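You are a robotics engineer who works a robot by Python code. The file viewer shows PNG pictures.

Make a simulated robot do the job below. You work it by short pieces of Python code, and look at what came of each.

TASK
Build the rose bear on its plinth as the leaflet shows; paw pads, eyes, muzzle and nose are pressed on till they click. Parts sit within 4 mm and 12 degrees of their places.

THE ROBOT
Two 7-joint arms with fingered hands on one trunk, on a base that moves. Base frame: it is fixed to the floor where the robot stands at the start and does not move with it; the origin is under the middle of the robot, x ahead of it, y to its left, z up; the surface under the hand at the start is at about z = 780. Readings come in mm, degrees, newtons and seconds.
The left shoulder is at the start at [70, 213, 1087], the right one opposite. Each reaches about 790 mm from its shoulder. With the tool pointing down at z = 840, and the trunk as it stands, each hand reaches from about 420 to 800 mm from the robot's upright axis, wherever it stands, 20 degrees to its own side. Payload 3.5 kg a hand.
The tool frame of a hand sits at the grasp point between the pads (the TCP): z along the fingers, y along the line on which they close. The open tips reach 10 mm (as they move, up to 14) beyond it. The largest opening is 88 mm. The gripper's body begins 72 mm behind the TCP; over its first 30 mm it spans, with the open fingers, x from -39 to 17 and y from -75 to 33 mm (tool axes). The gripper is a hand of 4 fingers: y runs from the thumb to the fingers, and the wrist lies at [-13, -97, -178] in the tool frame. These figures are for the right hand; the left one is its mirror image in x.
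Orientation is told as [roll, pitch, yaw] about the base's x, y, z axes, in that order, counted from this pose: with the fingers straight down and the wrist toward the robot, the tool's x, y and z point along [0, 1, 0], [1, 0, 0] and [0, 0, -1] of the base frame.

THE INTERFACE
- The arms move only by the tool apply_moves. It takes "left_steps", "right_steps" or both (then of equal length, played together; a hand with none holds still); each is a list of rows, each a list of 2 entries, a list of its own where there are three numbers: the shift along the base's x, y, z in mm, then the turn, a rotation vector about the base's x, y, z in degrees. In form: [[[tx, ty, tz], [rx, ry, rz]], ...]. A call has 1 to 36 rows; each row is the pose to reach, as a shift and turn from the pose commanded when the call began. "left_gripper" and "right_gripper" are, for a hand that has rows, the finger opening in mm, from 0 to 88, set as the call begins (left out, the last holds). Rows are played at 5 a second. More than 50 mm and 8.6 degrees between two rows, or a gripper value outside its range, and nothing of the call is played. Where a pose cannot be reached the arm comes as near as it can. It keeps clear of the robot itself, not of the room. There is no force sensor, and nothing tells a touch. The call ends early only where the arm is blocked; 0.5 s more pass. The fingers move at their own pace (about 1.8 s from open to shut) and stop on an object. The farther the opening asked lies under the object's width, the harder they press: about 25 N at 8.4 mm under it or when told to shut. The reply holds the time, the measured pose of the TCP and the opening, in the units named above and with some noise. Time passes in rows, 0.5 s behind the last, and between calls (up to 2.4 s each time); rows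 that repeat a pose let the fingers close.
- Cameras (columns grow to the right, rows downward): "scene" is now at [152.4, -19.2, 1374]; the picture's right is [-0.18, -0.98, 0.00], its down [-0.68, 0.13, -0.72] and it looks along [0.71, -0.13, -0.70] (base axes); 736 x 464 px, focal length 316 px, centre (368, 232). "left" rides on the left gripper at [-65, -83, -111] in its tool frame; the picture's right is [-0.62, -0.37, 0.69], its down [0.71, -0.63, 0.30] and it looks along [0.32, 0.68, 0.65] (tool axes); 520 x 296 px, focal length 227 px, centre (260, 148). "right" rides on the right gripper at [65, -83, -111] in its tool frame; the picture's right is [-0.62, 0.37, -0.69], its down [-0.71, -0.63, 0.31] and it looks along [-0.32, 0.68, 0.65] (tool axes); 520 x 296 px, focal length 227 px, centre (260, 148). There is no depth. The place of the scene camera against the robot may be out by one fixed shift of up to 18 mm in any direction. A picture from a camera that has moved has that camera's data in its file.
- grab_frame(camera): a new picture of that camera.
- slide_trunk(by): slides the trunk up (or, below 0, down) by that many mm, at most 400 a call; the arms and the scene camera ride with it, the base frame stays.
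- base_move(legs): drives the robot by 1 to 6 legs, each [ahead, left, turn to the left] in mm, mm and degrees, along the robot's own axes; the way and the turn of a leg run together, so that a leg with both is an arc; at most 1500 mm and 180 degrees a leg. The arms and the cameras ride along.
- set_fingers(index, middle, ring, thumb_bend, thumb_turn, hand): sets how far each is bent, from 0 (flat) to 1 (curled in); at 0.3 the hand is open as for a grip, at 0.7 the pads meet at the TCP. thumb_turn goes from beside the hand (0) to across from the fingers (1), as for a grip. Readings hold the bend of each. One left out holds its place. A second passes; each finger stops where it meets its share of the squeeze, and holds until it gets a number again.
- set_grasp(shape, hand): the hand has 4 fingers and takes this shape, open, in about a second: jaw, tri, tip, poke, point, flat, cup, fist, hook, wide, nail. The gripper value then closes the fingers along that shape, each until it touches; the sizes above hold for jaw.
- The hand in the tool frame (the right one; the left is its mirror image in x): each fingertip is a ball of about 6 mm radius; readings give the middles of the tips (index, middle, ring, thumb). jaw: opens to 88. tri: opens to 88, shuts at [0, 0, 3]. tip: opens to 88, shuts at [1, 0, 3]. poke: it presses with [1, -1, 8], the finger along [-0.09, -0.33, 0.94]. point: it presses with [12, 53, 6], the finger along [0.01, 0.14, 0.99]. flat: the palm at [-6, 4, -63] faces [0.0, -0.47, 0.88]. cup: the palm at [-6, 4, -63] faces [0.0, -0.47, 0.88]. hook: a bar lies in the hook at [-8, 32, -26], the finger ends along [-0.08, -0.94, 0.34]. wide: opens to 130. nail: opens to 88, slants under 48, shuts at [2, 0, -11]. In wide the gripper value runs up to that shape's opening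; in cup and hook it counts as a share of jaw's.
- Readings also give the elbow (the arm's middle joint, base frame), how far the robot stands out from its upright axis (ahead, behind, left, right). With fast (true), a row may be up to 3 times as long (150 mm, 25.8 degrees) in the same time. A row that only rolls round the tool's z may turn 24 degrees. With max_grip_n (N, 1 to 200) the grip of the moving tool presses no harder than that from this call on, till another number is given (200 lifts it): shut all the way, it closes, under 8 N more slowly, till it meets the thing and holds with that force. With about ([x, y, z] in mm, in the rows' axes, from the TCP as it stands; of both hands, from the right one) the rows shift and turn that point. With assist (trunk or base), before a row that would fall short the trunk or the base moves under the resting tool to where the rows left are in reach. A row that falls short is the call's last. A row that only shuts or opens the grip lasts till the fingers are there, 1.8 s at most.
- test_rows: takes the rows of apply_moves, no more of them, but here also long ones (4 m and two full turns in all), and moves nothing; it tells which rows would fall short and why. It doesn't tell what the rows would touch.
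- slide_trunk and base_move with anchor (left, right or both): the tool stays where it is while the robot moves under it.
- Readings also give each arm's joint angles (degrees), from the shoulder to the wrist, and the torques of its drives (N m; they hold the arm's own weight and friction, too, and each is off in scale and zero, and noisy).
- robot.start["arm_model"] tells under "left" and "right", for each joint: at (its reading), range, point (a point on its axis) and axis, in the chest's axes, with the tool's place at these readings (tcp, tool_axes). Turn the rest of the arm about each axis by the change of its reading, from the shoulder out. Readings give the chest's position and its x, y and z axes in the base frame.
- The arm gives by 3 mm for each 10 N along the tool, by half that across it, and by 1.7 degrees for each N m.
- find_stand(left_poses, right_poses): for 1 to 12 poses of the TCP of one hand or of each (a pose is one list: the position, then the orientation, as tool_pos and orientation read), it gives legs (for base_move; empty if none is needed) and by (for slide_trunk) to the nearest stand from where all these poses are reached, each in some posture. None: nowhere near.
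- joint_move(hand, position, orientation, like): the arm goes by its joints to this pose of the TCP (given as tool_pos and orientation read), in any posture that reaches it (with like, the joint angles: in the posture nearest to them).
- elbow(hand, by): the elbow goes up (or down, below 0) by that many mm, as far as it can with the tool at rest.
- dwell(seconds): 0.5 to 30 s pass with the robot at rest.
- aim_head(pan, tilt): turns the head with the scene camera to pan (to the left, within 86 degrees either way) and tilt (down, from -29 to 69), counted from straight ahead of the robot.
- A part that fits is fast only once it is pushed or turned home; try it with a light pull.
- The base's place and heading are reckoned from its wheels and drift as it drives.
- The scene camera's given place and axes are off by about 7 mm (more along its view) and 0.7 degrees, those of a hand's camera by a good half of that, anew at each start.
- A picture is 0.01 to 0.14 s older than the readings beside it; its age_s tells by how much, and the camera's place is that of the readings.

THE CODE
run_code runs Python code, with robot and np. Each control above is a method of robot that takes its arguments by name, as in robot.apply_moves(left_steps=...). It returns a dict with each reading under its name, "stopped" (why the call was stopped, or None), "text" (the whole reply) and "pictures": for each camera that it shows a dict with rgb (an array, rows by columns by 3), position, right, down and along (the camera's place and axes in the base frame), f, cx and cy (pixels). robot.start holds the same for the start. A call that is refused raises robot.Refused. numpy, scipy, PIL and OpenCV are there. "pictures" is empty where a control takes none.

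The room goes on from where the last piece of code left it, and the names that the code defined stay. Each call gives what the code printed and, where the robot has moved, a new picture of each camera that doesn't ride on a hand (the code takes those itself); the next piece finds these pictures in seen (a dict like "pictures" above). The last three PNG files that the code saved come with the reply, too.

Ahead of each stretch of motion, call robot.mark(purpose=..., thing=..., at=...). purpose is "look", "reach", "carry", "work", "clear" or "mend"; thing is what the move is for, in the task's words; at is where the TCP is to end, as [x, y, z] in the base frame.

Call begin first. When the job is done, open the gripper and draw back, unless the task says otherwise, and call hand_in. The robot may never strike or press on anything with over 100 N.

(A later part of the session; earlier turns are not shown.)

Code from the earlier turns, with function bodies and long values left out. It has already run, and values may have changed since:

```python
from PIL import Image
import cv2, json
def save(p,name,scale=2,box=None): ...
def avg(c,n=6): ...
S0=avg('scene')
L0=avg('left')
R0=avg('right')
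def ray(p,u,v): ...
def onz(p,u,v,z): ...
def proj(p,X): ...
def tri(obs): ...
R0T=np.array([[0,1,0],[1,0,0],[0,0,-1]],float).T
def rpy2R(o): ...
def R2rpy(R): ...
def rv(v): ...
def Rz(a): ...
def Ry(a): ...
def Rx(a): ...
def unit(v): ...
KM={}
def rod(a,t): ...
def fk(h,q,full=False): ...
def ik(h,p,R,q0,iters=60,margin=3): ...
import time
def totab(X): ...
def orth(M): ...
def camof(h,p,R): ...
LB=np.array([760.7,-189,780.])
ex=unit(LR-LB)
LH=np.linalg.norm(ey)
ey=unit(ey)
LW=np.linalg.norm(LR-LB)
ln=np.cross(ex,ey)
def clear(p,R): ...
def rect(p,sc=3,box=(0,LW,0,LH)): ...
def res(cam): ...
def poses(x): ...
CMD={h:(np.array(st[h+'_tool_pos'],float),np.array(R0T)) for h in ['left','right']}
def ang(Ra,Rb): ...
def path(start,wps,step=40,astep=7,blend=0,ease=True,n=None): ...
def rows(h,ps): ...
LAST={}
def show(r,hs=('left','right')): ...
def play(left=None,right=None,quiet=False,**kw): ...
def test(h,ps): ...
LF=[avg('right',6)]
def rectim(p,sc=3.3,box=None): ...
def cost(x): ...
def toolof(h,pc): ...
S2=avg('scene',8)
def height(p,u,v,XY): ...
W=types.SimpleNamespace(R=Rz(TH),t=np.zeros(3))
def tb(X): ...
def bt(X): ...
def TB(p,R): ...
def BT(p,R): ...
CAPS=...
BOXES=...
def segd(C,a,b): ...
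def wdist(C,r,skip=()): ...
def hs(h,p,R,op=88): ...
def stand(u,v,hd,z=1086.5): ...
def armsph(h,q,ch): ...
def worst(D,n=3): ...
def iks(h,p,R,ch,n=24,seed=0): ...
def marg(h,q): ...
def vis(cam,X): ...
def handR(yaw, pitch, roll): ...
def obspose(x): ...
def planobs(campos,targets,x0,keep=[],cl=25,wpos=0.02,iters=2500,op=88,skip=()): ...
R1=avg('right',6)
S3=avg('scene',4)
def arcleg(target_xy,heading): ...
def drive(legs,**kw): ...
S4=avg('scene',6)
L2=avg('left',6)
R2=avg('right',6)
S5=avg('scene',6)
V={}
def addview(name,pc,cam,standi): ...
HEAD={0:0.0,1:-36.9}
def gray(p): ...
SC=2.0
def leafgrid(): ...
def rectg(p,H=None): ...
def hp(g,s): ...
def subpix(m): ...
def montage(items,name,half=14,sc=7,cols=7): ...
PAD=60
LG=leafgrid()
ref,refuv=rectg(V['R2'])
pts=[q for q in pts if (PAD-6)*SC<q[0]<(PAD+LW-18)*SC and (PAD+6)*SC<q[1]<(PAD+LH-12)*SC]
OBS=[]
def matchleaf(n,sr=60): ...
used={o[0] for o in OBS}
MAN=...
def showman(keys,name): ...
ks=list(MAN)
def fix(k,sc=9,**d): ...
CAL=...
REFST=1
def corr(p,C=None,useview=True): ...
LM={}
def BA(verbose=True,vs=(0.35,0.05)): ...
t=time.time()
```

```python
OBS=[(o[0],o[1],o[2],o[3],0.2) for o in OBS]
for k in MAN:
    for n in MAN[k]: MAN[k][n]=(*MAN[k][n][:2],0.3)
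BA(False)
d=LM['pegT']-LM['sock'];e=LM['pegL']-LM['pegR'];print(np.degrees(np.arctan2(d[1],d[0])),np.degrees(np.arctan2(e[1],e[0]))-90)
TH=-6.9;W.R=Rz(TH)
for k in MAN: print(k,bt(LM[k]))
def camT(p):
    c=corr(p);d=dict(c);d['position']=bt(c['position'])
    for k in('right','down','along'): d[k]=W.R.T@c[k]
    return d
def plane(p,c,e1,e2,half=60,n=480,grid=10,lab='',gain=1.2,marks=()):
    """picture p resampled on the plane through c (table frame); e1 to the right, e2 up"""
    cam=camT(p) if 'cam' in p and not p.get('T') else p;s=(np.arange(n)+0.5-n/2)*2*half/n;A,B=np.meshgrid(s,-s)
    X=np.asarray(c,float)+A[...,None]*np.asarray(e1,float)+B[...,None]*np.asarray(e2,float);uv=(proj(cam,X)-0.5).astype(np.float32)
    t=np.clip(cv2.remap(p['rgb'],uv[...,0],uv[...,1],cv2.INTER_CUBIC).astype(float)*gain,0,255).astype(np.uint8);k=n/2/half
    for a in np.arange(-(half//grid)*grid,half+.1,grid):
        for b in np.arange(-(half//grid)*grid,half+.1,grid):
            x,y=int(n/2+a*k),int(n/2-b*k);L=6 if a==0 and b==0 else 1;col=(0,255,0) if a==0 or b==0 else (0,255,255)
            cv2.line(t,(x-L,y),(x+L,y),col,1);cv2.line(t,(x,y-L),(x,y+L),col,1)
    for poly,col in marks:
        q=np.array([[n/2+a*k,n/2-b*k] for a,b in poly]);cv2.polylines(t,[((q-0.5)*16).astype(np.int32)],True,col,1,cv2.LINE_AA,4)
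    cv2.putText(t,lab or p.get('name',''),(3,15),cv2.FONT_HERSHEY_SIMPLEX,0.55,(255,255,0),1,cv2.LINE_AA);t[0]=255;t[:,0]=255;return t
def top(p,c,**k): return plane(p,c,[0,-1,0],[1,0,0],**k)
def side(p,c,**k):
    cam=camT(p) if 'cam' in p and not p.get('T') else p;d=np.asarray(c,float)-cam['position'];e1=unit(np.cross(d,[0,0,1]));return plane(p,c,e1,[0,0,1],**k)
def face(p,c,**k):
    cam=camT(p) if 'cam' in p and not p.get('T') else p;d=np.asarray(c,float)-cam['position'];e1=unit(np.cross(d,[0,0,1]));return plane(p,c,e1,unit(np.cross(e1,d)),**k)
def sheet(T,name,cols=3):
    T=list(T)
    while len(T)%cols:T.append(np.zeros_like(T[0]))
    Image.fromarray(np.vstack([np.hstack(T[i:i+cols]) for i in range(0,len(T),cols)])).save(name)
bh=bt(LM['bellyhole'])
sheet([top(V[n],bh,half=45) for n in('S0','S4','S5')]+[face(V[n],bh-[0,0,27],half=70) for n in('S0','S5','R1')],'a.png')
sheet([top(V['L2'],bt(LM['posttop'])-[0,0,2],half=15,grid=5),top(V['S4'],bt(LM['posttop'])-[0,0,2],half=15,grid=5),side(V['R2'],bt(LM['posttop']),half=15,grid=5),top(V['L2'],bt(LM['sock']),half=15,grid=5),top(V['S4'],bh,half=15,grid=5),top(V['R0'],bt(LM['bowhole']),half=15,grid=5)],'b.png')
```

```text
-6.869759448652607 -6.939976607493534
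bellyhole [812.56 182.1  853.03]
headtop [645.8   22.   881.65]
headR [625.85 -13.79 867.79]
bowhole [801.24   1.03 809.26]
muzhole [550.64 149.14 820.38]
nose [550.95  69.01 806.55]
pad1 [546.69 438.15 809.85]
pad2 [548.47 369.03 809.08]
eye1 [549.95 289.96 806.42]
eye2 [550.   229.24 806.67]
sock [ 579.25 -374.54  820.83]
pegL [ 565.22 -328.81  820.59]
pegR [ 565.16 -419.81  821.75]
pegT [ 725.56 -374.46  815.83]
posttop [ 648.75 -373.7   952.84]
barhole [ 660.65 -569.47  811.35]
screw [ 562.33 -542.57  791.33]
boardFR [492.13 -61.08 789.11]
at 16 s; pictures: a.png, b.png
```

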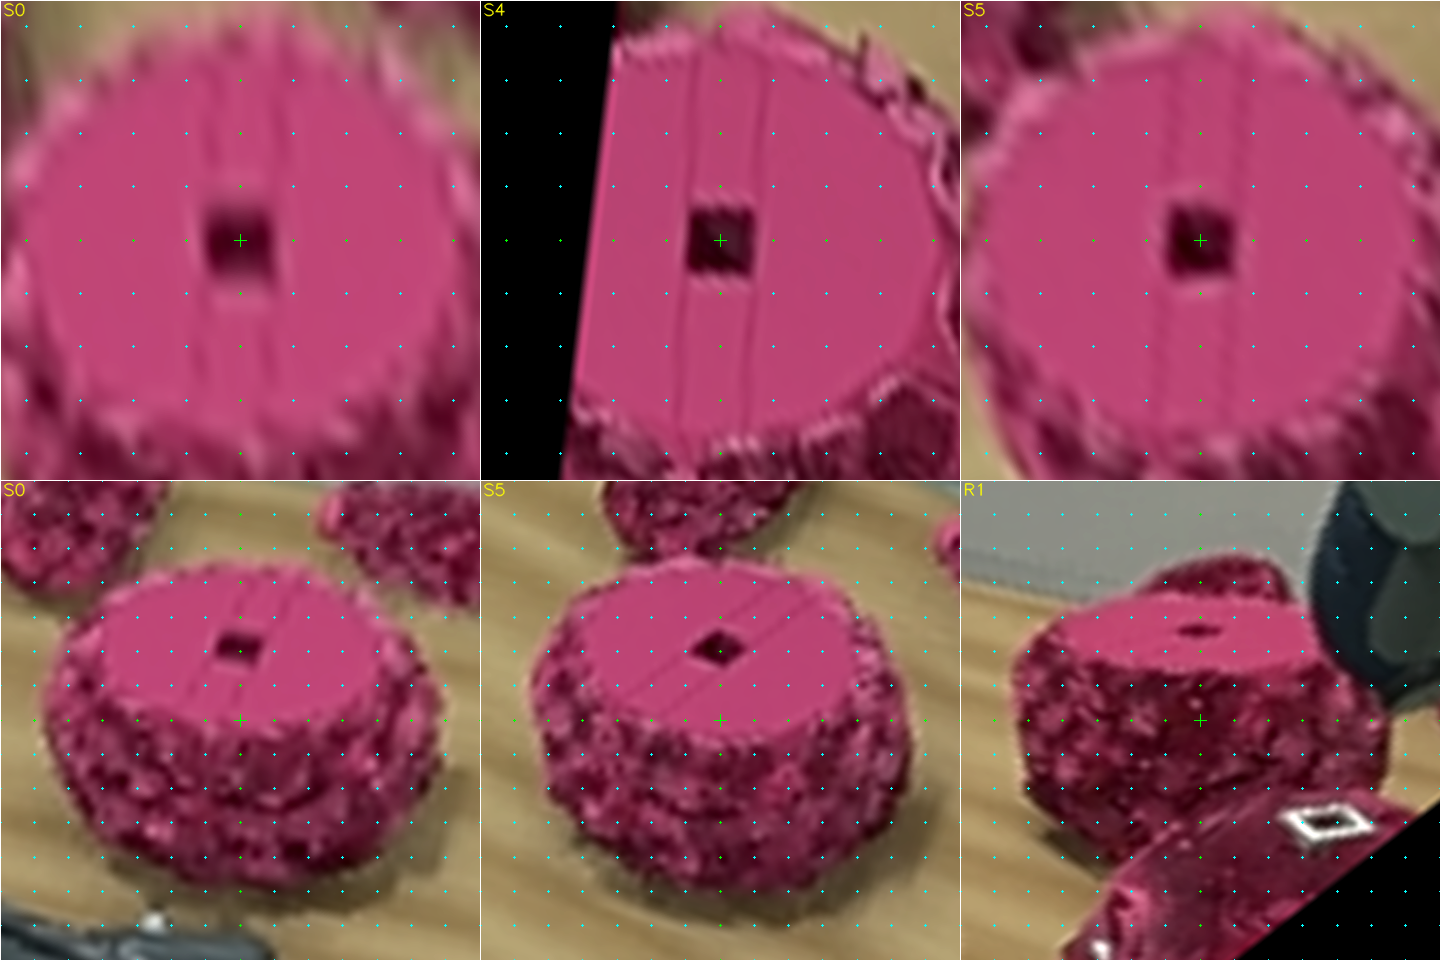

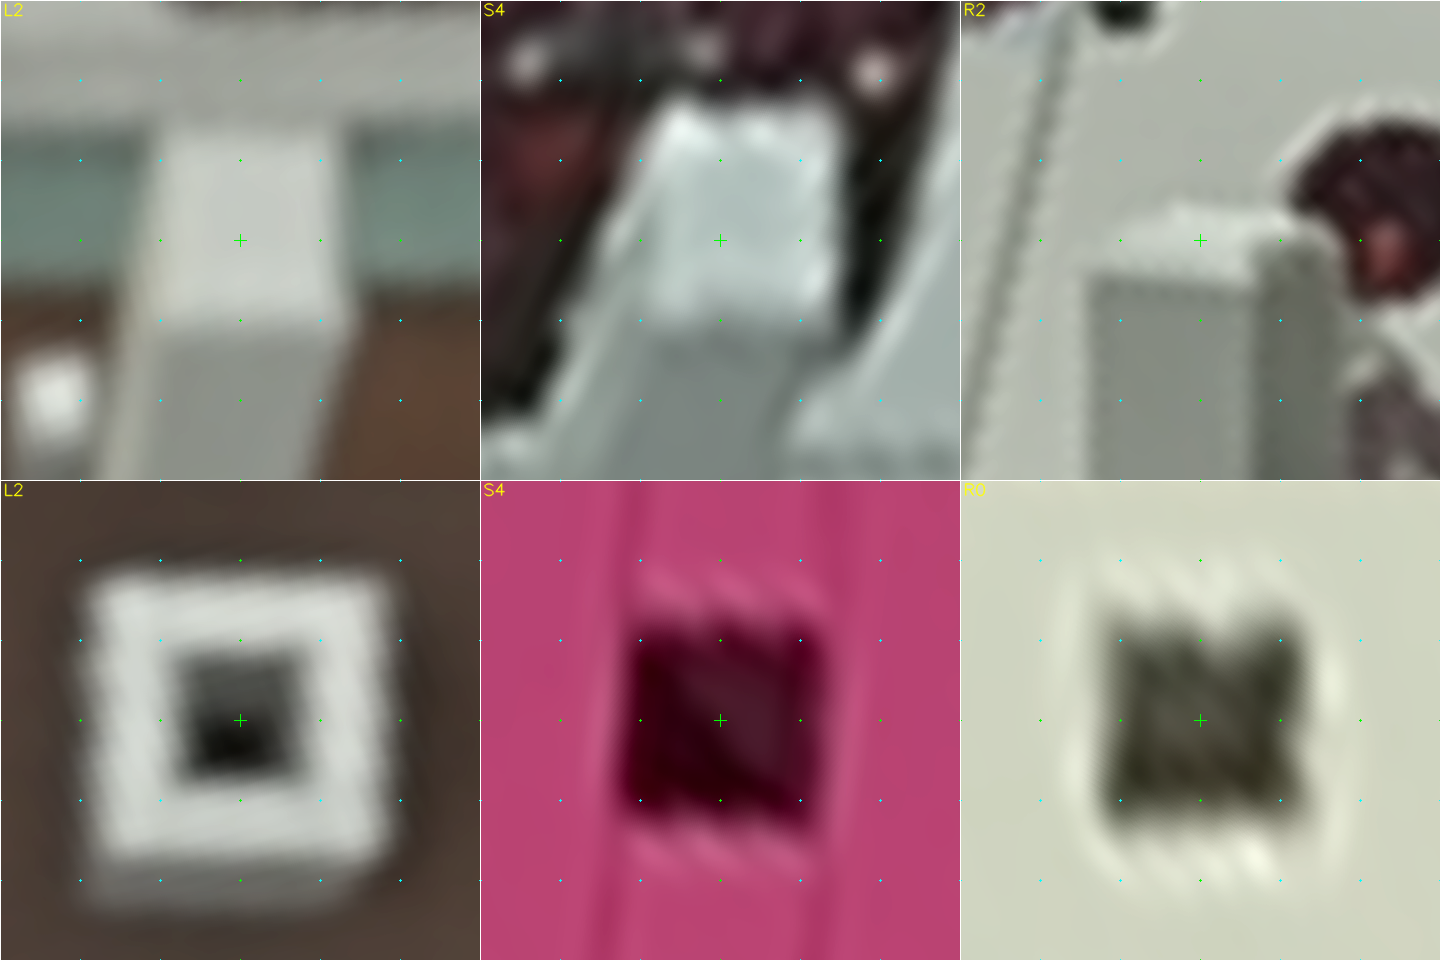

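```python
def T3(**o): 
    X,e=tri([(camT(V[n]),*uv) for n,uv in o.items()]);return X,e
def TZ(n,u,v,z): return onz(camT(V[n]),u,v,z)
print('blue post top',T3(S0=(632,257),S4=(504.5,114),S5=(648,326.5),L2=(499,2)))
print('table FL',T3(S0=(105,342),S2=(160.5,145)),TZ('S0',105,342,785),TZ('S5',500,368.5,785))
print('tail',T3(R1=(119.3,227),S5=(214,205.5)))
print('heart',T3(R1=(126,203),S2=(282,61)))
print('crown',T3(R1=(122.5,262),S2=(343.8,85),S5=(255.5,228),L0=(317,114.5)))
print('ear1',T3(R1=(98,169.5),S2=(208,66)),'ear2',T3(R1=(104.5,186),S2=(243.5,69.5)))
print('armD',T3(R1=(73,202),S2=(270.5,101.7),L0=(274,184.5)))
print('legA',T3(S0=(267,189.5),S5=(253.6,141),L0=(241,85)),'legC',T3(S0=(344,191.5),S5=(333.4,158.4),S4=(104,140),R0=(195.5,15.5),L0=(304.5,19.5)))
print('armB',T3(S0=(309,186.5),S5=(300,145.5),S4=(49,151),L0=(270.5,49.5)))
print('chest',TZ('R1',145,213,815),TZ('S2',242.5,50,800),TZ('S5',203,146,800))
sheet([top(V['S5'],[640,-374,800],half=140,n=700,grid=20),top(V['L2'],[640,-374,800],half=140,n=700,grid=20)],'a.png',2)
sheet([top(V[n],[770,190,805],half=300,n=750,grid=50) for n in ('S0','S2','S5','R1')],'b.png',2)
```

```text
blue post top (array([ 551.43, -600.06,  869.97]), [[14.1, 4.4], [-38.8, -0.7], [18.6, 10.9], [23.7, -19.5]])
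table FL (array([464.2 , 506.05, 791.91]), [[0.3, -0.0], [-0.2, -0.0]]) [467.98 512.61 785.  ] [ 477.05 -377.23  785.  ]
tail (array([695.94, 269.6 , 808.54]), [[0.8, 0.5], [-0.7, 0.5]])
heart (array([660.8 , 270.23, 857.08]), [[-0.4, 0.0], [0.1, -0.4]])
crown (array([649.09, 139.1 , 820.29]), [[-1.0, 0.0], [0.2, -0.3], [0.1, -0.0], [-0.3, -0.2]])
ear1 (array([647.02, 438.06, 837.48]), [[0.1, 0.0], [-0.0, 0.1]]) ear2 (array([648.47, 358.67, 836.65]), [[-0.3, 0.0], [0.0, -0.2]])
armD (array([596.65, 294.08, 805.55]), [[0.3, 0.2], [0.4, -0.2], [-0.1, 0.8]])
legA (array([924.11, 268.62, 816.71]), [[-0.1, -0.4], [0.2, 0.5], [-0.1, 0.0]]) legC (array([906.96,  38.34, 811.33]), [[0.1, 0.0], [0.5, 0.3], [-0.9, 0.7], [0.2, 0.7], [-0.7, -0.2]])
armB (array([947.21, 146.45, 804.18]), [[0.2, 0.1], [0.2, 0.2], [-0.4, -0.1], [-0.3, 0.1]])
chest [813.73 394.22 815.  ] [746.83 403.83 800.  ] [896.9  413.42 800.  ]
at 16 s; pictures: a.png, b.png
```

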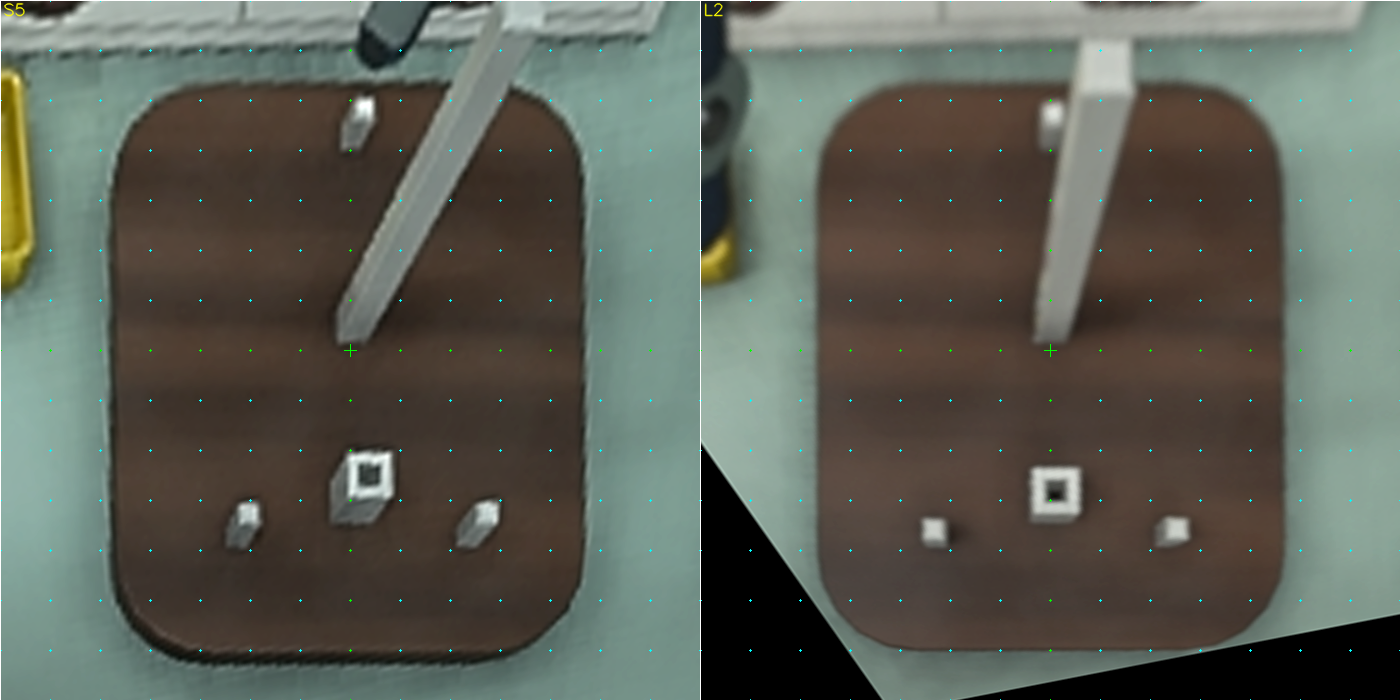

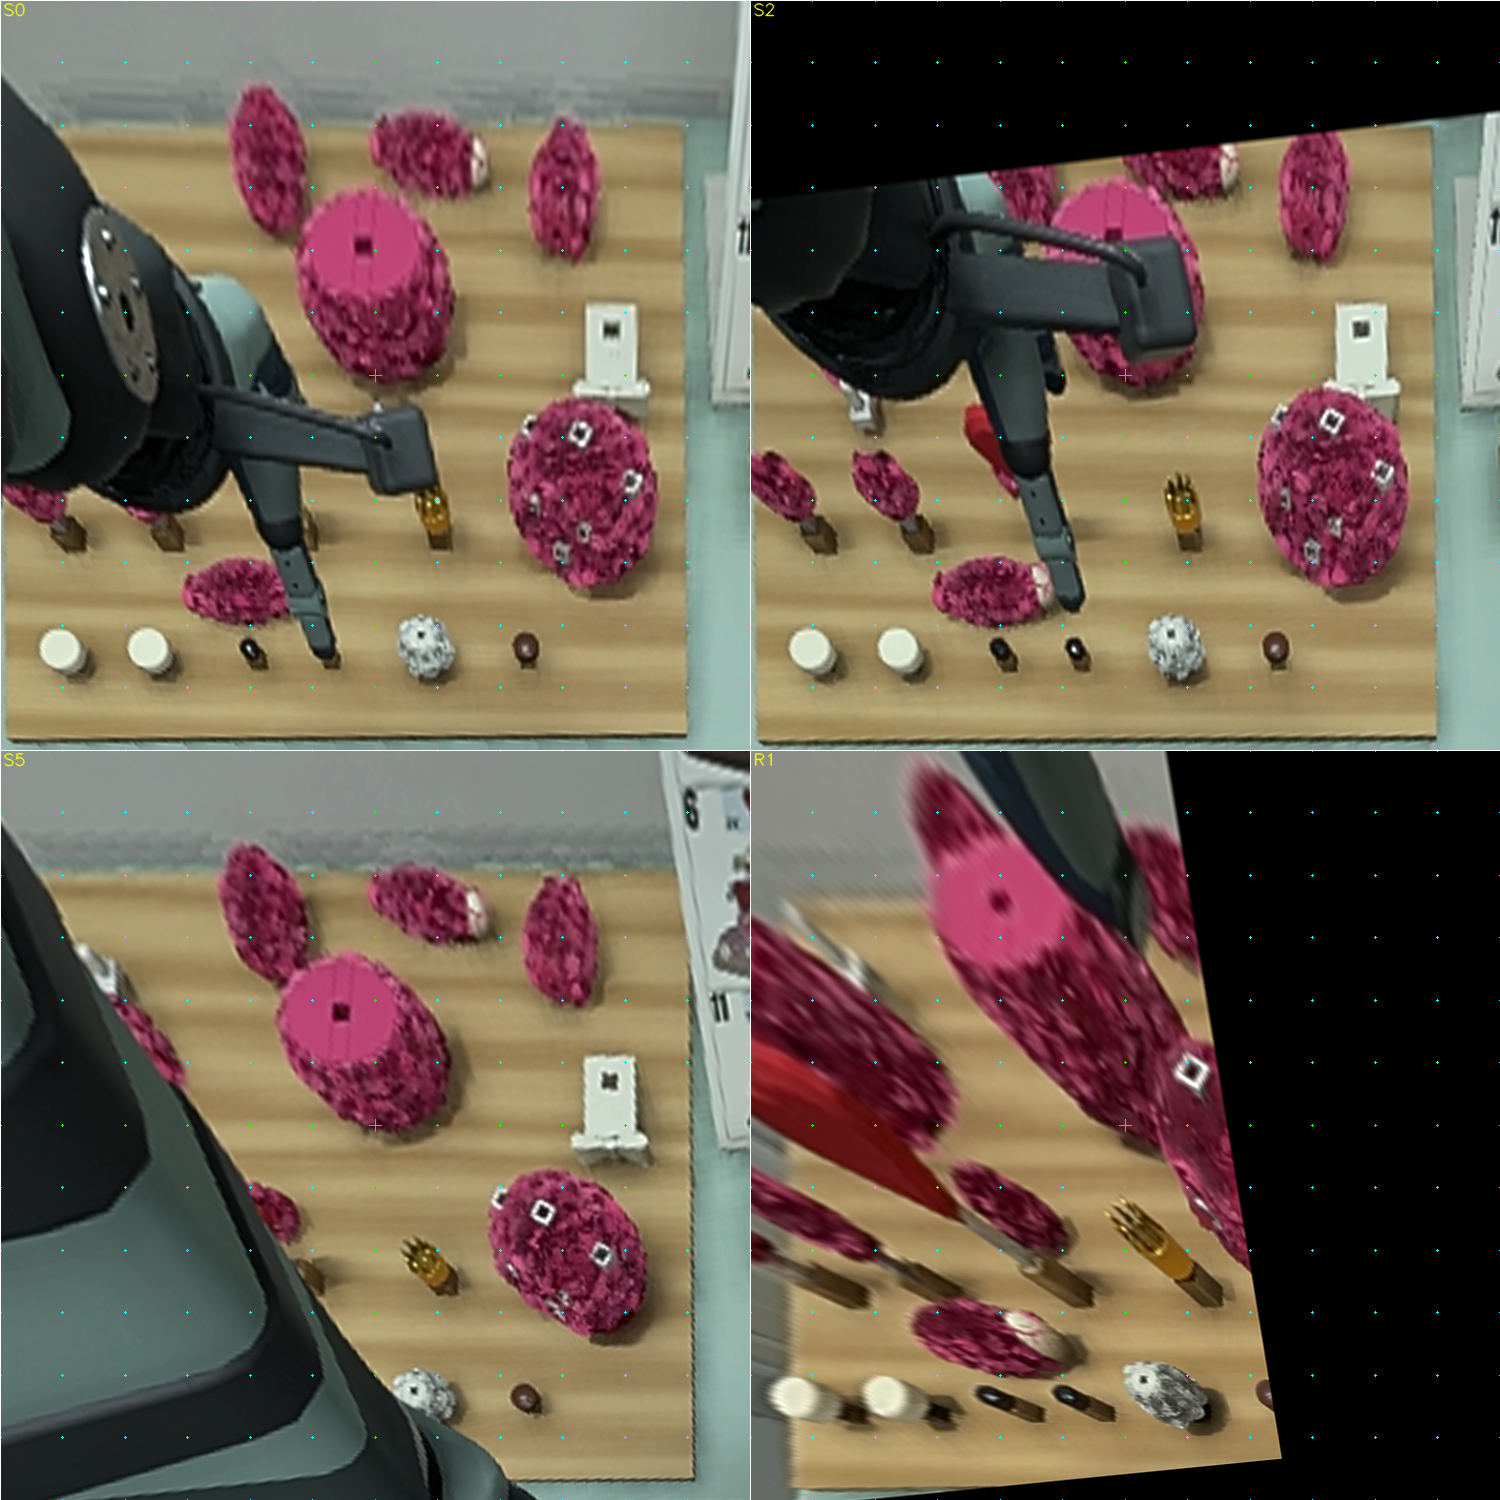

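```python
print(T3(S0=(632,257),S5=(648,326.5),L2=(499,2)),TZ('L2',499,48,800))
CAPS.update(post=([648.8,-374,800],[648.8,-374,947],9),bluepost=([563,-585,800],[563,-585,868],6),head=([646,22,833],[646,22,834],54),belly=([812,182,821],[812,182,822],55),chest=([815,400,805],[815,400,806],55),
 heart=([650,250,800],[655,262,855],26),ear1=([647,438,800],[647,438,837],18),ear2=([648,359,800],[648,359,837],18),crown=([649,139,790],[649,139,824],10),
 legA=([905,267,813],[940,267,813],27),legC=([890,38,813],[925,38,813],27),armB=([947,120,806],[947,172,806],19),armD=([597,268,806],[597,320,806],19),tail=([696,270,808],[696,270,809],20),
 muz=([550,149,805],[550,149,806],20),bow=([760,1,800],[815,1,800],25),front=([549,60,800],[549,440,800],13))
del CAPS['leaf']
BOXES.update(table=([470,-1600,745],[1030,510,789]),shelf=([468,-1600,0],[1030,510,745]),plinth=([520,-467,780],[747,-281,800]),blue=([515,-1000,780],[760,-528,812]),tray=([660,-245,780],[750,-110,812]))
def chestT():
    return bt(LAST['chest position']),W.R.T@orth(np.array(LAST['chest axes']).T)
def curT(h): return BT(*CMD[h])
def grip(yaw,tilt=0,pitch=0):
    """tool down; tilt>0 leans the wrist to the hand's left (about tool y); pitch>0 leans the wrist back (fingers point forward)"""
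    return Rz(yaw)@Ry(-pitch)@Rx(-tilt)@R0T
def pathT(h,wps,**k): return [TB(*q) for q in path(curT(h),[(np.array(p,float),R) for p,R in wps],**k)]
def simulate(h,ps,skip=(),op=88,q0=None,every=1,show_=True):
    q=np.array(LAST[h+'_joint angles'] if q0 is None else q0);ch=chestT();out=[]
    for i,(p,R) in enumerate(ps):
        p,R=BT(p,R);q,e1,e2=ik(h,ch[1].T@(p-ch[0]),ch[1].T@R,q)
        D=wdist(*hs(h,p,R,op),skip);D2=wdist(*armsph(h,q,ch),skip);out.append((min(D.values()),min(D2.values())))
        if show_ and (i%every==0 or i==len(ps)-1): print(i,p.round(),q.round(),round(e1,1),worst(D,2),worst(D2,1))
    return q,np.min(out,0)
Rb=grip(-3,35);pb=np.array([812.6,182.1,823.])-Rb@[4,0,-5]
print(Rb,pb)
psL=pathT('left',[([680,-150,1030],grip(-18,12)),(pb+[0,15,95],Rb)],blend=1.5)
simulate('left',psL,op=130,every=2);print(test('left',psL+[TB(pb,Rb)]))
post=np.array([648.8,-373.9,952.8])
tg=[post,post+[0,0,40],post+[0,70,60],[649,-374,800],[565,-420,820],[565,-329,820]]
for x0 in ([5,25,-30],[10,20,0],[0,30,-60]):
    xo=planobs([515,-470,855],tg,x0,keep=[([649,-374,800],[649,-374,1100],90),([560,-360,840],[560,-360,1100],55)],iters=1500)
    p,R=obspose(xo);qs=iks('right',p,R,chestT(),10);print([(q.round().tolist(),round(marg('right',q))) for q in sorted(qs,key=lambda q:-marg('right',q))[:2]])
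```

```text
(array([ 563.96, -578.56,  871.19]), [[0.5, -0.1], [1.4, -0.1], [-0.7, 2.9]]) [ 563.47 -575.55  800.  ]
[[ 0.04  1.   -0.03]
 [ 0.82 -0.05 -0.57]
 [-0.57  0.   -0.82]] [812.28 175.96 821.2 ]
0 [ 625. -310. 1033.] [167.  12.  35. 124.  34. -12.  10.] 0.0 [('post', 78), ('leaflet', 190)] [('post', 252)]
2 [ 650. -236. 1031.] [167.  35.  37. 131.  48.  -7.   2.] 0.0 [('post', 131), ('leaflet', 165)] [('post', 283)]
4 [ 676. -163. 1025.] [166.  60.  42. 132.  66.  -5. -10.] 0.0 [('leaflet', 138), ('head', 190)] [('head', 278)]
6 [ 702.  -92. 1010.] [167.  84.  48. 129.  81.  -2. -25.] 0.0 [('leaflet', 107), ('head', 137)] [('heart', 233)]
8 [729. -23. 987.] [167.  95.  46. 115.  81.   1. -43.] 31.1 [('head', 93), ('leaflet', 93)] [('heart', 186)]
10 [756.  47. 964.] [167. 103.  48.  97.  81.   1. -63.] 45.6 [('head', 77), ('legC', 121)] [('heart', 160)]
12 [783. 116. 941.] [136. 108.  77.  86.  79.  -7. -74.] 0.0 [('belly', 66), ('head', 99)] [('heart', 165)]
14 [808. 179. 920.] [133. 102.  74.  62.  76. -17. -88.] 0.0 [('belly', 47), ('legA', 87)] [('heart', 143)]
15 [812. 191. 916.] [131. 100.  73.  56.  76. -20. -91.] 0.0 [('belly', 48), ('legA', 76)] [('heart', 141)]
left hand would fall short: row 8, 9, 10, 11, 12 (row 8: joint 1, 5 at its end (1 is at the shoulder); short by 19.0 mm and 1.0 degrees; another posture of the arm reaches the last pose; with assist the robot looks for a place from which the rows are in reach)
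left fingertips at the last pose, as now bent (base frame): [[876.0, 65.0, 823.0], [878.0, 75.0, 814.0], [881.0, 88.0, 809.0], [779.0, 86.0, 821.0]]
obs [ 430.35 -446.32  818.38   17.92   18.91  -20.39] 18.7 [('table', 29), ('plinth', 35), ('blue', 42)] (array([ 51.18,  45.34,  37.  ,  62.  , 111.  ,  22.  ]), array([257.18, 278.98, 290.63, 174.09, 114.06, 115.04]))
[([56.0, 50.0, 69.0, 111.0, -57.0, -8.0, -145.0], 27), ([51.0, 51.0, 77.0, 112.0, -52.0, -9.0, -147.0], 25)]
obs [ 436.43 -466.28  821.05   22.01   15.29  -13.47] 15.4 [('table', 26), ('blue', 27), ('plinth', 28)] (array([ 59.12,  58.52,  22.  ,  84.  , 119.  ,  22.  ]), array([254.27, 272.78, 286.17, 183.74, 115.98, 121.35]))
[([59.0, 51.0, 71.0, 106.0, -50.0, -11.0, -131.0], 34), ([39.0, 52.0, 100.0, 107.0, -32.0, -16.0, -138.0], 34)]
obs [ 436.08 -478.14  834.73   45.26   11.41 -110.91] 23.4 [('table', 32), ('shelf', 68), ('blue', 70)] (array([80.38, 47.75, 36.77, 25.  , 22.  , 42.  ]), array([224.26, 241.28, 305.63, 159.28,  95.2 , 167.8 ]))
[([75.0, 51.0, 49.0, 127.0, -45.0, -16.0, 124.0], 17), ([24.0, 56.0, 117.0, 128.0, -4.0, -18.0, 116.0], 16)]
at 16 s; pictures: scene
```

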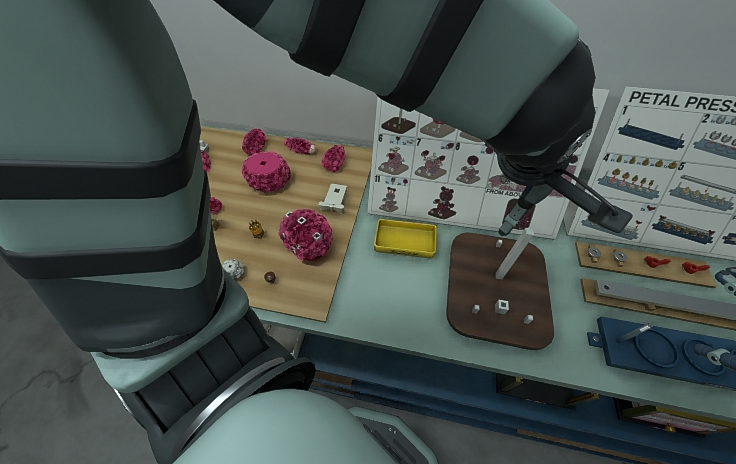

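```python
def manifold(h,p,R,ch=None,n=40,skip=()):
    ch=ch or chestT();out=[]
    for q in iks(h,p,R,ch,n):
        C,r=armsph(h,q,ch);out.append((q,marg(h,q),C[3],min(wdist(C,r,skip).values())))
    return sorted(out,key=lambda t:t[2][2])
def showman_(h,p,R,ch=None,k=8):
    M=manifold(h,np.array(p,float),R,ch)
    if not M: print('  none');return
    for i in sorted(set(np.linspace(0,len(M)-1,k).astype(int))): print('  ',M[i][0].round(),round(M[i][1]),M[i][2].round(),round(M[i][3]))
print(chestT())
for nm,p,R in [('pre',pb+[0,15,130],Rb),('pick',pb,Rb),('above',[649,-380,1010],grip(0,35)),('down',[649,-380,835],grip(0,35)),('legA',[924,268,813],grip(-90,-25)),('legA+',[924,268,813],grip(90,25)),('tail',[696,270,808],grip(20,0)),('tailpl',[726,-374,822],grip(-90,0)),('pad',[547,438,806],grip(60,0))]:
    print(nm);showman_('left',p,R,k=6)
```

```text
(array([ 178.37, -177.15, 1087.  ]), array([[ 0.86,  0.5 ,  0.  ],
       [-0.5 ,  0.86, -0.  ],
       [-0.  ,  0.  ,  1.  ]]))
pre
   [124.  97.  86.  53.  81. -19. -92.] 3 [ 488.  233. 1081.] 174
   [ 92.  99. 107.  58.  72. -27. -85.] 12 [ 476.  239. 1095.] 174
   [ 70. 102. 117.  63.  61. -35. -76.] 23 [ 464.  243. 1113.] 174
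   [ 38. 112. 121.  73.  23. -45. -50.] 26 [ 449.  239. 1166.] 174
   [-30. 121. 109.  56. -75. -24.  17.] 9 [ 540.  169. 1194.] 174
   [ -6. 120. 114.  68. -48. -40.  -3.] 27 [ 500.  194. 1210.] 174
pick
   [  46.   33. -104.   68.  -35.  111.  109.] 4 [584.  45. 929.] 4
   [145. 107.  46.  60.  61. -22. -90.] 23 [ 470.  234. 1021.] 54
   [ 88. 102.  72.  70.  26. -35. -64.] 45 [ 462.  245. 1080.] 54
   [ 51. 102.  93.  72.   6. -37. -50.] 45 [ 472.  240. 1108.] 54
   [133.  70. -47.  60. -62. -21.  -1.] 22 [ 551.  182. 1129.] 54
   [166.  75. -56.  68. -36. -33. -20.] 4 [ 515.  211. 1137.] 54
above
   [118.  30.  86. 121.  81.  23.  42.] 3 [ 613.  -39. 1212.] 190
   [120.  30.  84. 121.  79.  22.  43.] 5 [ 609.  -37. 1219.] 190
   [126.  29.  76. 121.  72.  20.  44.] 12 [ 597.  -35. 1242.] 190
   [144.  21.  53. 123.  51.  15.  49.] 21 [ 543.  -44. 1306.] 190
   [167. -16.  12. 125.  -2.  10.  65.] 3 [ 378. -149. 1355.] 190
   [166. -11.  17. 125.   5.  10.  63.] 4 [ 397. -132. 1359.] 190
down
   [  24.   17.  133.  120.  -47.   85. -134.] 14 [493. -37. 831.] -16
   [ 68.  32. 107. 117.  81.  60.  21.] 3 [627. -35. 998.] 63
   [ 78.  33.  94. 117.  75.  57.  26.] 9 [ 636.  -38. 1036.] 89
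   [108.  23.  56. 119.  53.  47.  41.] 25 [ 626.  -81. 1158.] 89
   [131. -12.  19. 121.  19.  39.  65.] 11 [ 512. -203. 1256.] 89
   [132. -15.  16. 121.  16.  38.  67.] 8 [ 499. -214. 1257.] 89
legA
  none
legA+
   [  52.   35. -144.   41.  -57.   45. -163.] 3 [606.  33. 963.] 23
   [ 52.  69. 141.  43.  54.  53. -16.] 6 [ 574.  152. 1031.] 46
   [85. 68. 80. 40. 59. 29.  7.] 25 [ 592.  135. 1071.] 46
   [ 99.  31. -53.  57. -11. -18. 106.] 54 [ 638.    3. 1106.] 46
   [103.  35. -43.  57.   0. -18.  94.] 55 [ 635.   17. 1119.] 46
   [110.  48. -12.  53.  31. -12.  62.] 51 [ 622.   69. 1129.] 46
tail
   [  16.   21. -109.  107.  -41.  100.  117.] 15 [479.  46. 833.] -14
   [128. 132.  76. 103.  72.  33. -81.] 12 [346. 247. 972.] 68
   [ 85. 126.  81. 107.  44.  19. -65.] 21 [ 344.  270. 1095.] 68
   [ 50. 124.  91. 108.  23.  13. -53.] 23 [ 381.  254. 1177.] 68
   [141.  45. -74. 107. -39.  17. -17.] 29 [ 567.  108. 1229.] 68
   [167.  50. -75. 108. -19.  12. -29.] 3 [ 506.  163. 1249.] 68
tailpl
   [  62.   24.  142.   68.   81.   20. -126.] 3 [617. -65. 978.] 59
   [  74.   32.  114.   74.   66.    3. -115.] 18 [ 634.  -39. 1026.] 85
   [  90.   35.   83.   79.   47.  -10. -101.] 37 [ 640.  -32. 1084.] 85
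   [110. -19. -40.  74. -68.   5. -22.] 4 [ 542. -233. 1163.] 85
   [115. -12. -26.  77. -57.  -4. -30.] 11 [ 556. -209. 1186.] 85
   [119.   5.   4.  83. -28. -17. -51.] 28 [ 591. -139. 1206.] 85
pad
   [  1.  33. -88.  94. -60.  89. 118.] 24 [439. 132. 855.] 15
   [ 95. 144.  82.  95.  55.  27. -58.] 3 [ 252.  255. 1065.] 133
   [110.  60. -87.  95. -53.  25.  26.] 31 [ 580.  148. 1129.] 133
   [ 53. 136.  72.  99.  23.  13. -32.] 11 [ 320.  249. 1194.] 133
   [-12. 122.  76.  98. -24.  13.   3.] 25 [ 495.  192. 1220.] 133
   [ 15. 127.  72.  99.  -6.  10. -10.] 20 [ 428.  217. 1235.] 133
at 16 s; pictures: none, as the robot has not moved
```

```python
def bodyd(h,q):
    C,r=armsph(h,q,(np.zeros(3),np.eye(3)));C=C[2:];r=r[2:]
    return min((segd(C,[0,0,-800],[0,0,40])-135-r).min(),(segd(C,[50,0,250],[60,0,260])-115-r).min())
def bestq(h,p,R,ch,n=10):
    w=ch[1].T@(p+R@np.array([13 if h=='left' else -13,-97,-178.])-ch[0])
    if np.linalg.norm(w-KM[h]['pt'][1])>588: return -99,None
    b=(-99,None);g=np.random.default_rng(0)
    for i in range(n):
        q0=np.array([g.uniform(20,160),g.uniform(10,110),g.uniform(10,110),80,g.uniform(-20,60),0,g.uniform(-90,60)])
        q,e1,e2=ik(h,ch[1].T@(p-ch[0]),ch[1].T@R,q0,iters=30)
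        if e1>0.5 or e2>0.3: continue
        C,r=armsph(h,q,ch);m=min(marg(h,q),bodyd(h,q),(wdist(C,r)['table'])/2,wdist(C,r)['shelf']/2,q[3]-18,2*(85-abs(q[5])))
        if m>b[0]: b=(m,q)
    return b
KP=dict(bellyP=(pb,Rb),bellyA=([649,-380,1010],grip(0,35)),bellyD=([649,-380,835],grip(0,35)),legA=([924,268,813],grip(90,8)),legC=([907,38,813],grip(90,8)),legR=([565,-420,828],grip(-90,8)),legR0=([565,-420,828],grip(90,8)),
 tail45=([696,270,808],grip(45,0)),tailm=([696,270,808],grip(-60,10)),tailD=([726,-374,822],grip(-90,0)),pad=([547,438,806],grip(70,30)),padR=([520,-420,825],grip(-90,-60)),padL=([520,-329,825],grip(-90,-60)),
 chest=([815,400,805],grip(90,25)),chestA=([649,-374,1000],grip(0,25)),bow=([790,1,805],grip(-90,-10)),bowA=([640,-374,975],grip(-90,-10)),armB=([947,146,805],grip(0,0,10)),armR=([650,-450,900],grip(-90,0,10)),
 headP=([646,22,833],grip(-30,0)),headA=([649,-374,1020],grip(0,0)),eye=([550,260,806],grip(45,30)),eyeD=([590,-395,985],grip(-90,-60)),ear=([647,438,837],grip(45,0)),earD=([649,-414,1070],grip(0,0)))
t=time.time()
for v0,hd in [(-177,-30),(-70,-30),(-70,-42)]:
    print(v0,hd)
    for z in (1030,1130,1260):
        ch=stand(172,v0,hd,z);print(' ',z,' '.join('%s:%d'%(k,bestq('left',np.array(p,float),R,ch,6)[0]) for k,(p,R) in KP.items()))
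print(time.time()-t)
```

```text
-177 -30
  1030 bellyP:41 bellyA:23 bellyD:20 legA:1 legC:30 legR:36 legR0:-99 tail45:24 tailm:21 tailD:46 pad:18 padR:-40 padL:-99 chest:28 chestA:20 bow:21 bowA:27 armB:46 armR:44 headP:4 headA:13 eye:12 eyeD:13 ear:19 earD:10
  1130 bellyP:46 bellyA:19 bellyD:28 legA:-99 legC:25 legR:42 legR0:-99 tail45:33 tailm:30 tailD:45 pad:34 padR:-35 padL:-41 chest:39 chestA:23 bow:32 bowA:31 armB:40 armR:46 headP:10 headA:15 eye:19 eyeD:10 ear:26 earD:15
  1260 bellyP:-3 bellyA:23 bellyD:45 legA:-99 legC:-99 legR:48 legR0:-99 tail45:53 tailm:-99 tailD:42 pad:37 padR:3 padL:-29 chest:-99 chestA:25 bow:44 bowA:36 armB:-99 armR:51 headP:28 headA:18 eye:16 eyeD:-8 ear:46 earD:14
-70 -30
  1030 bellyP:42 bellyA:27 bellyD:29 legA:23 legC:20 legR:31 legR0:-99 tail45:9 tailm:28 tailD:34 pad:12 padR:-18 padL:-37 chest:18 chestA:24 bow:29 bowA:31 armB:48 armR:32 headP:-99 headA:-99 eye:-99 eyeD:13 ear:15 earD:-99
  1130 bellyP:50 bellyA:28 bellyD:29 legA:11 legC:6 legR:31 legR0:-99 tail45:23 tailm:43 tailD:32 pad:30 padR:3 padL:-28 chest:35 chestA:22 bow:53 bowA:33 armB:52 armR:32 headP:4 headA:5 eye:6 eyeD:7 ear:21 earD:-99
  1260 bellyP:43 bellyA:28 bellyD:38 legA:-99 legC:-99 legR:25 legR0:-99 tail45:42 tailm:43 tailD:-99 pad:32 padR:3 padL:3 chest:38 chestA:23 bow:53 bowA:40 armB:24 armR:27 headP:23 headA:5 eye:16 eyeD:10 ear:43 earD:-99
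-70 -42
  1030 bellyP:25 bellyA:18 bellyD:24 legA:35 legC:27 legR:45 legR0:-99 tail45:15 tailm:22 tailD:49 pad:9 padR:-34 padL:-51 chest:26 chestA:15 bow:28 bowA:29 armB:41 armR:46 headP:-99 headA:8 eye:-99 eyeD:16 ear:8 earD:-99
  1130 bellyP:37 bellyA:22 bellyD:30 legA:26 legC:30 legR:42 legR0:-99 tail45:23 tailm:34 tailD:47 pad:17 padR:-19 padL:-41 chest:41 chestA:20 bow:37 bowA:40 armB:57 armR:45 headP:-99 headA:11 eye:12 eyeD:10 ear:16 earD:9
  1260 bellyP:35 bellyA:27 bellyD:50 legA:-99 legC:-3 legR:45 legR0:-99 tail45:41 tailm:40 tailD:36 pad:29 padR:5 padL:-24 chest:40 chestA:23 bow:51 bowA:43 armB:33 armR:49 headP:20 headA:15 eye:7 eyeD:4 ear:44 earD:11
12.181445837020874
at 16 s; pictures: none, as the robot has not moved
```

```python
lc=[907,38,812];la=[924,268,814]
sheet([face(V[n],lc,half=55,gain=1.5) for n in('R0','S4','S5','S2','F0')]+[face(V['S5'],la,half=55,gain=1.5)],'a.png')
Image.fromarray(np.clip(rectim(LF[2],14,(245,335,185,250)).astype(float)*1.4,0,255).astype(np.uint8)).save('b.png')
Image.fromarray(np.clip(rectim(LF[1],14,(155,245,180,280)).astype(float)*1.5,0,255).astype(np.uint8)).save('c.png')
```

```text
at 16 s; pictures: a.png, b.png, c.png
```

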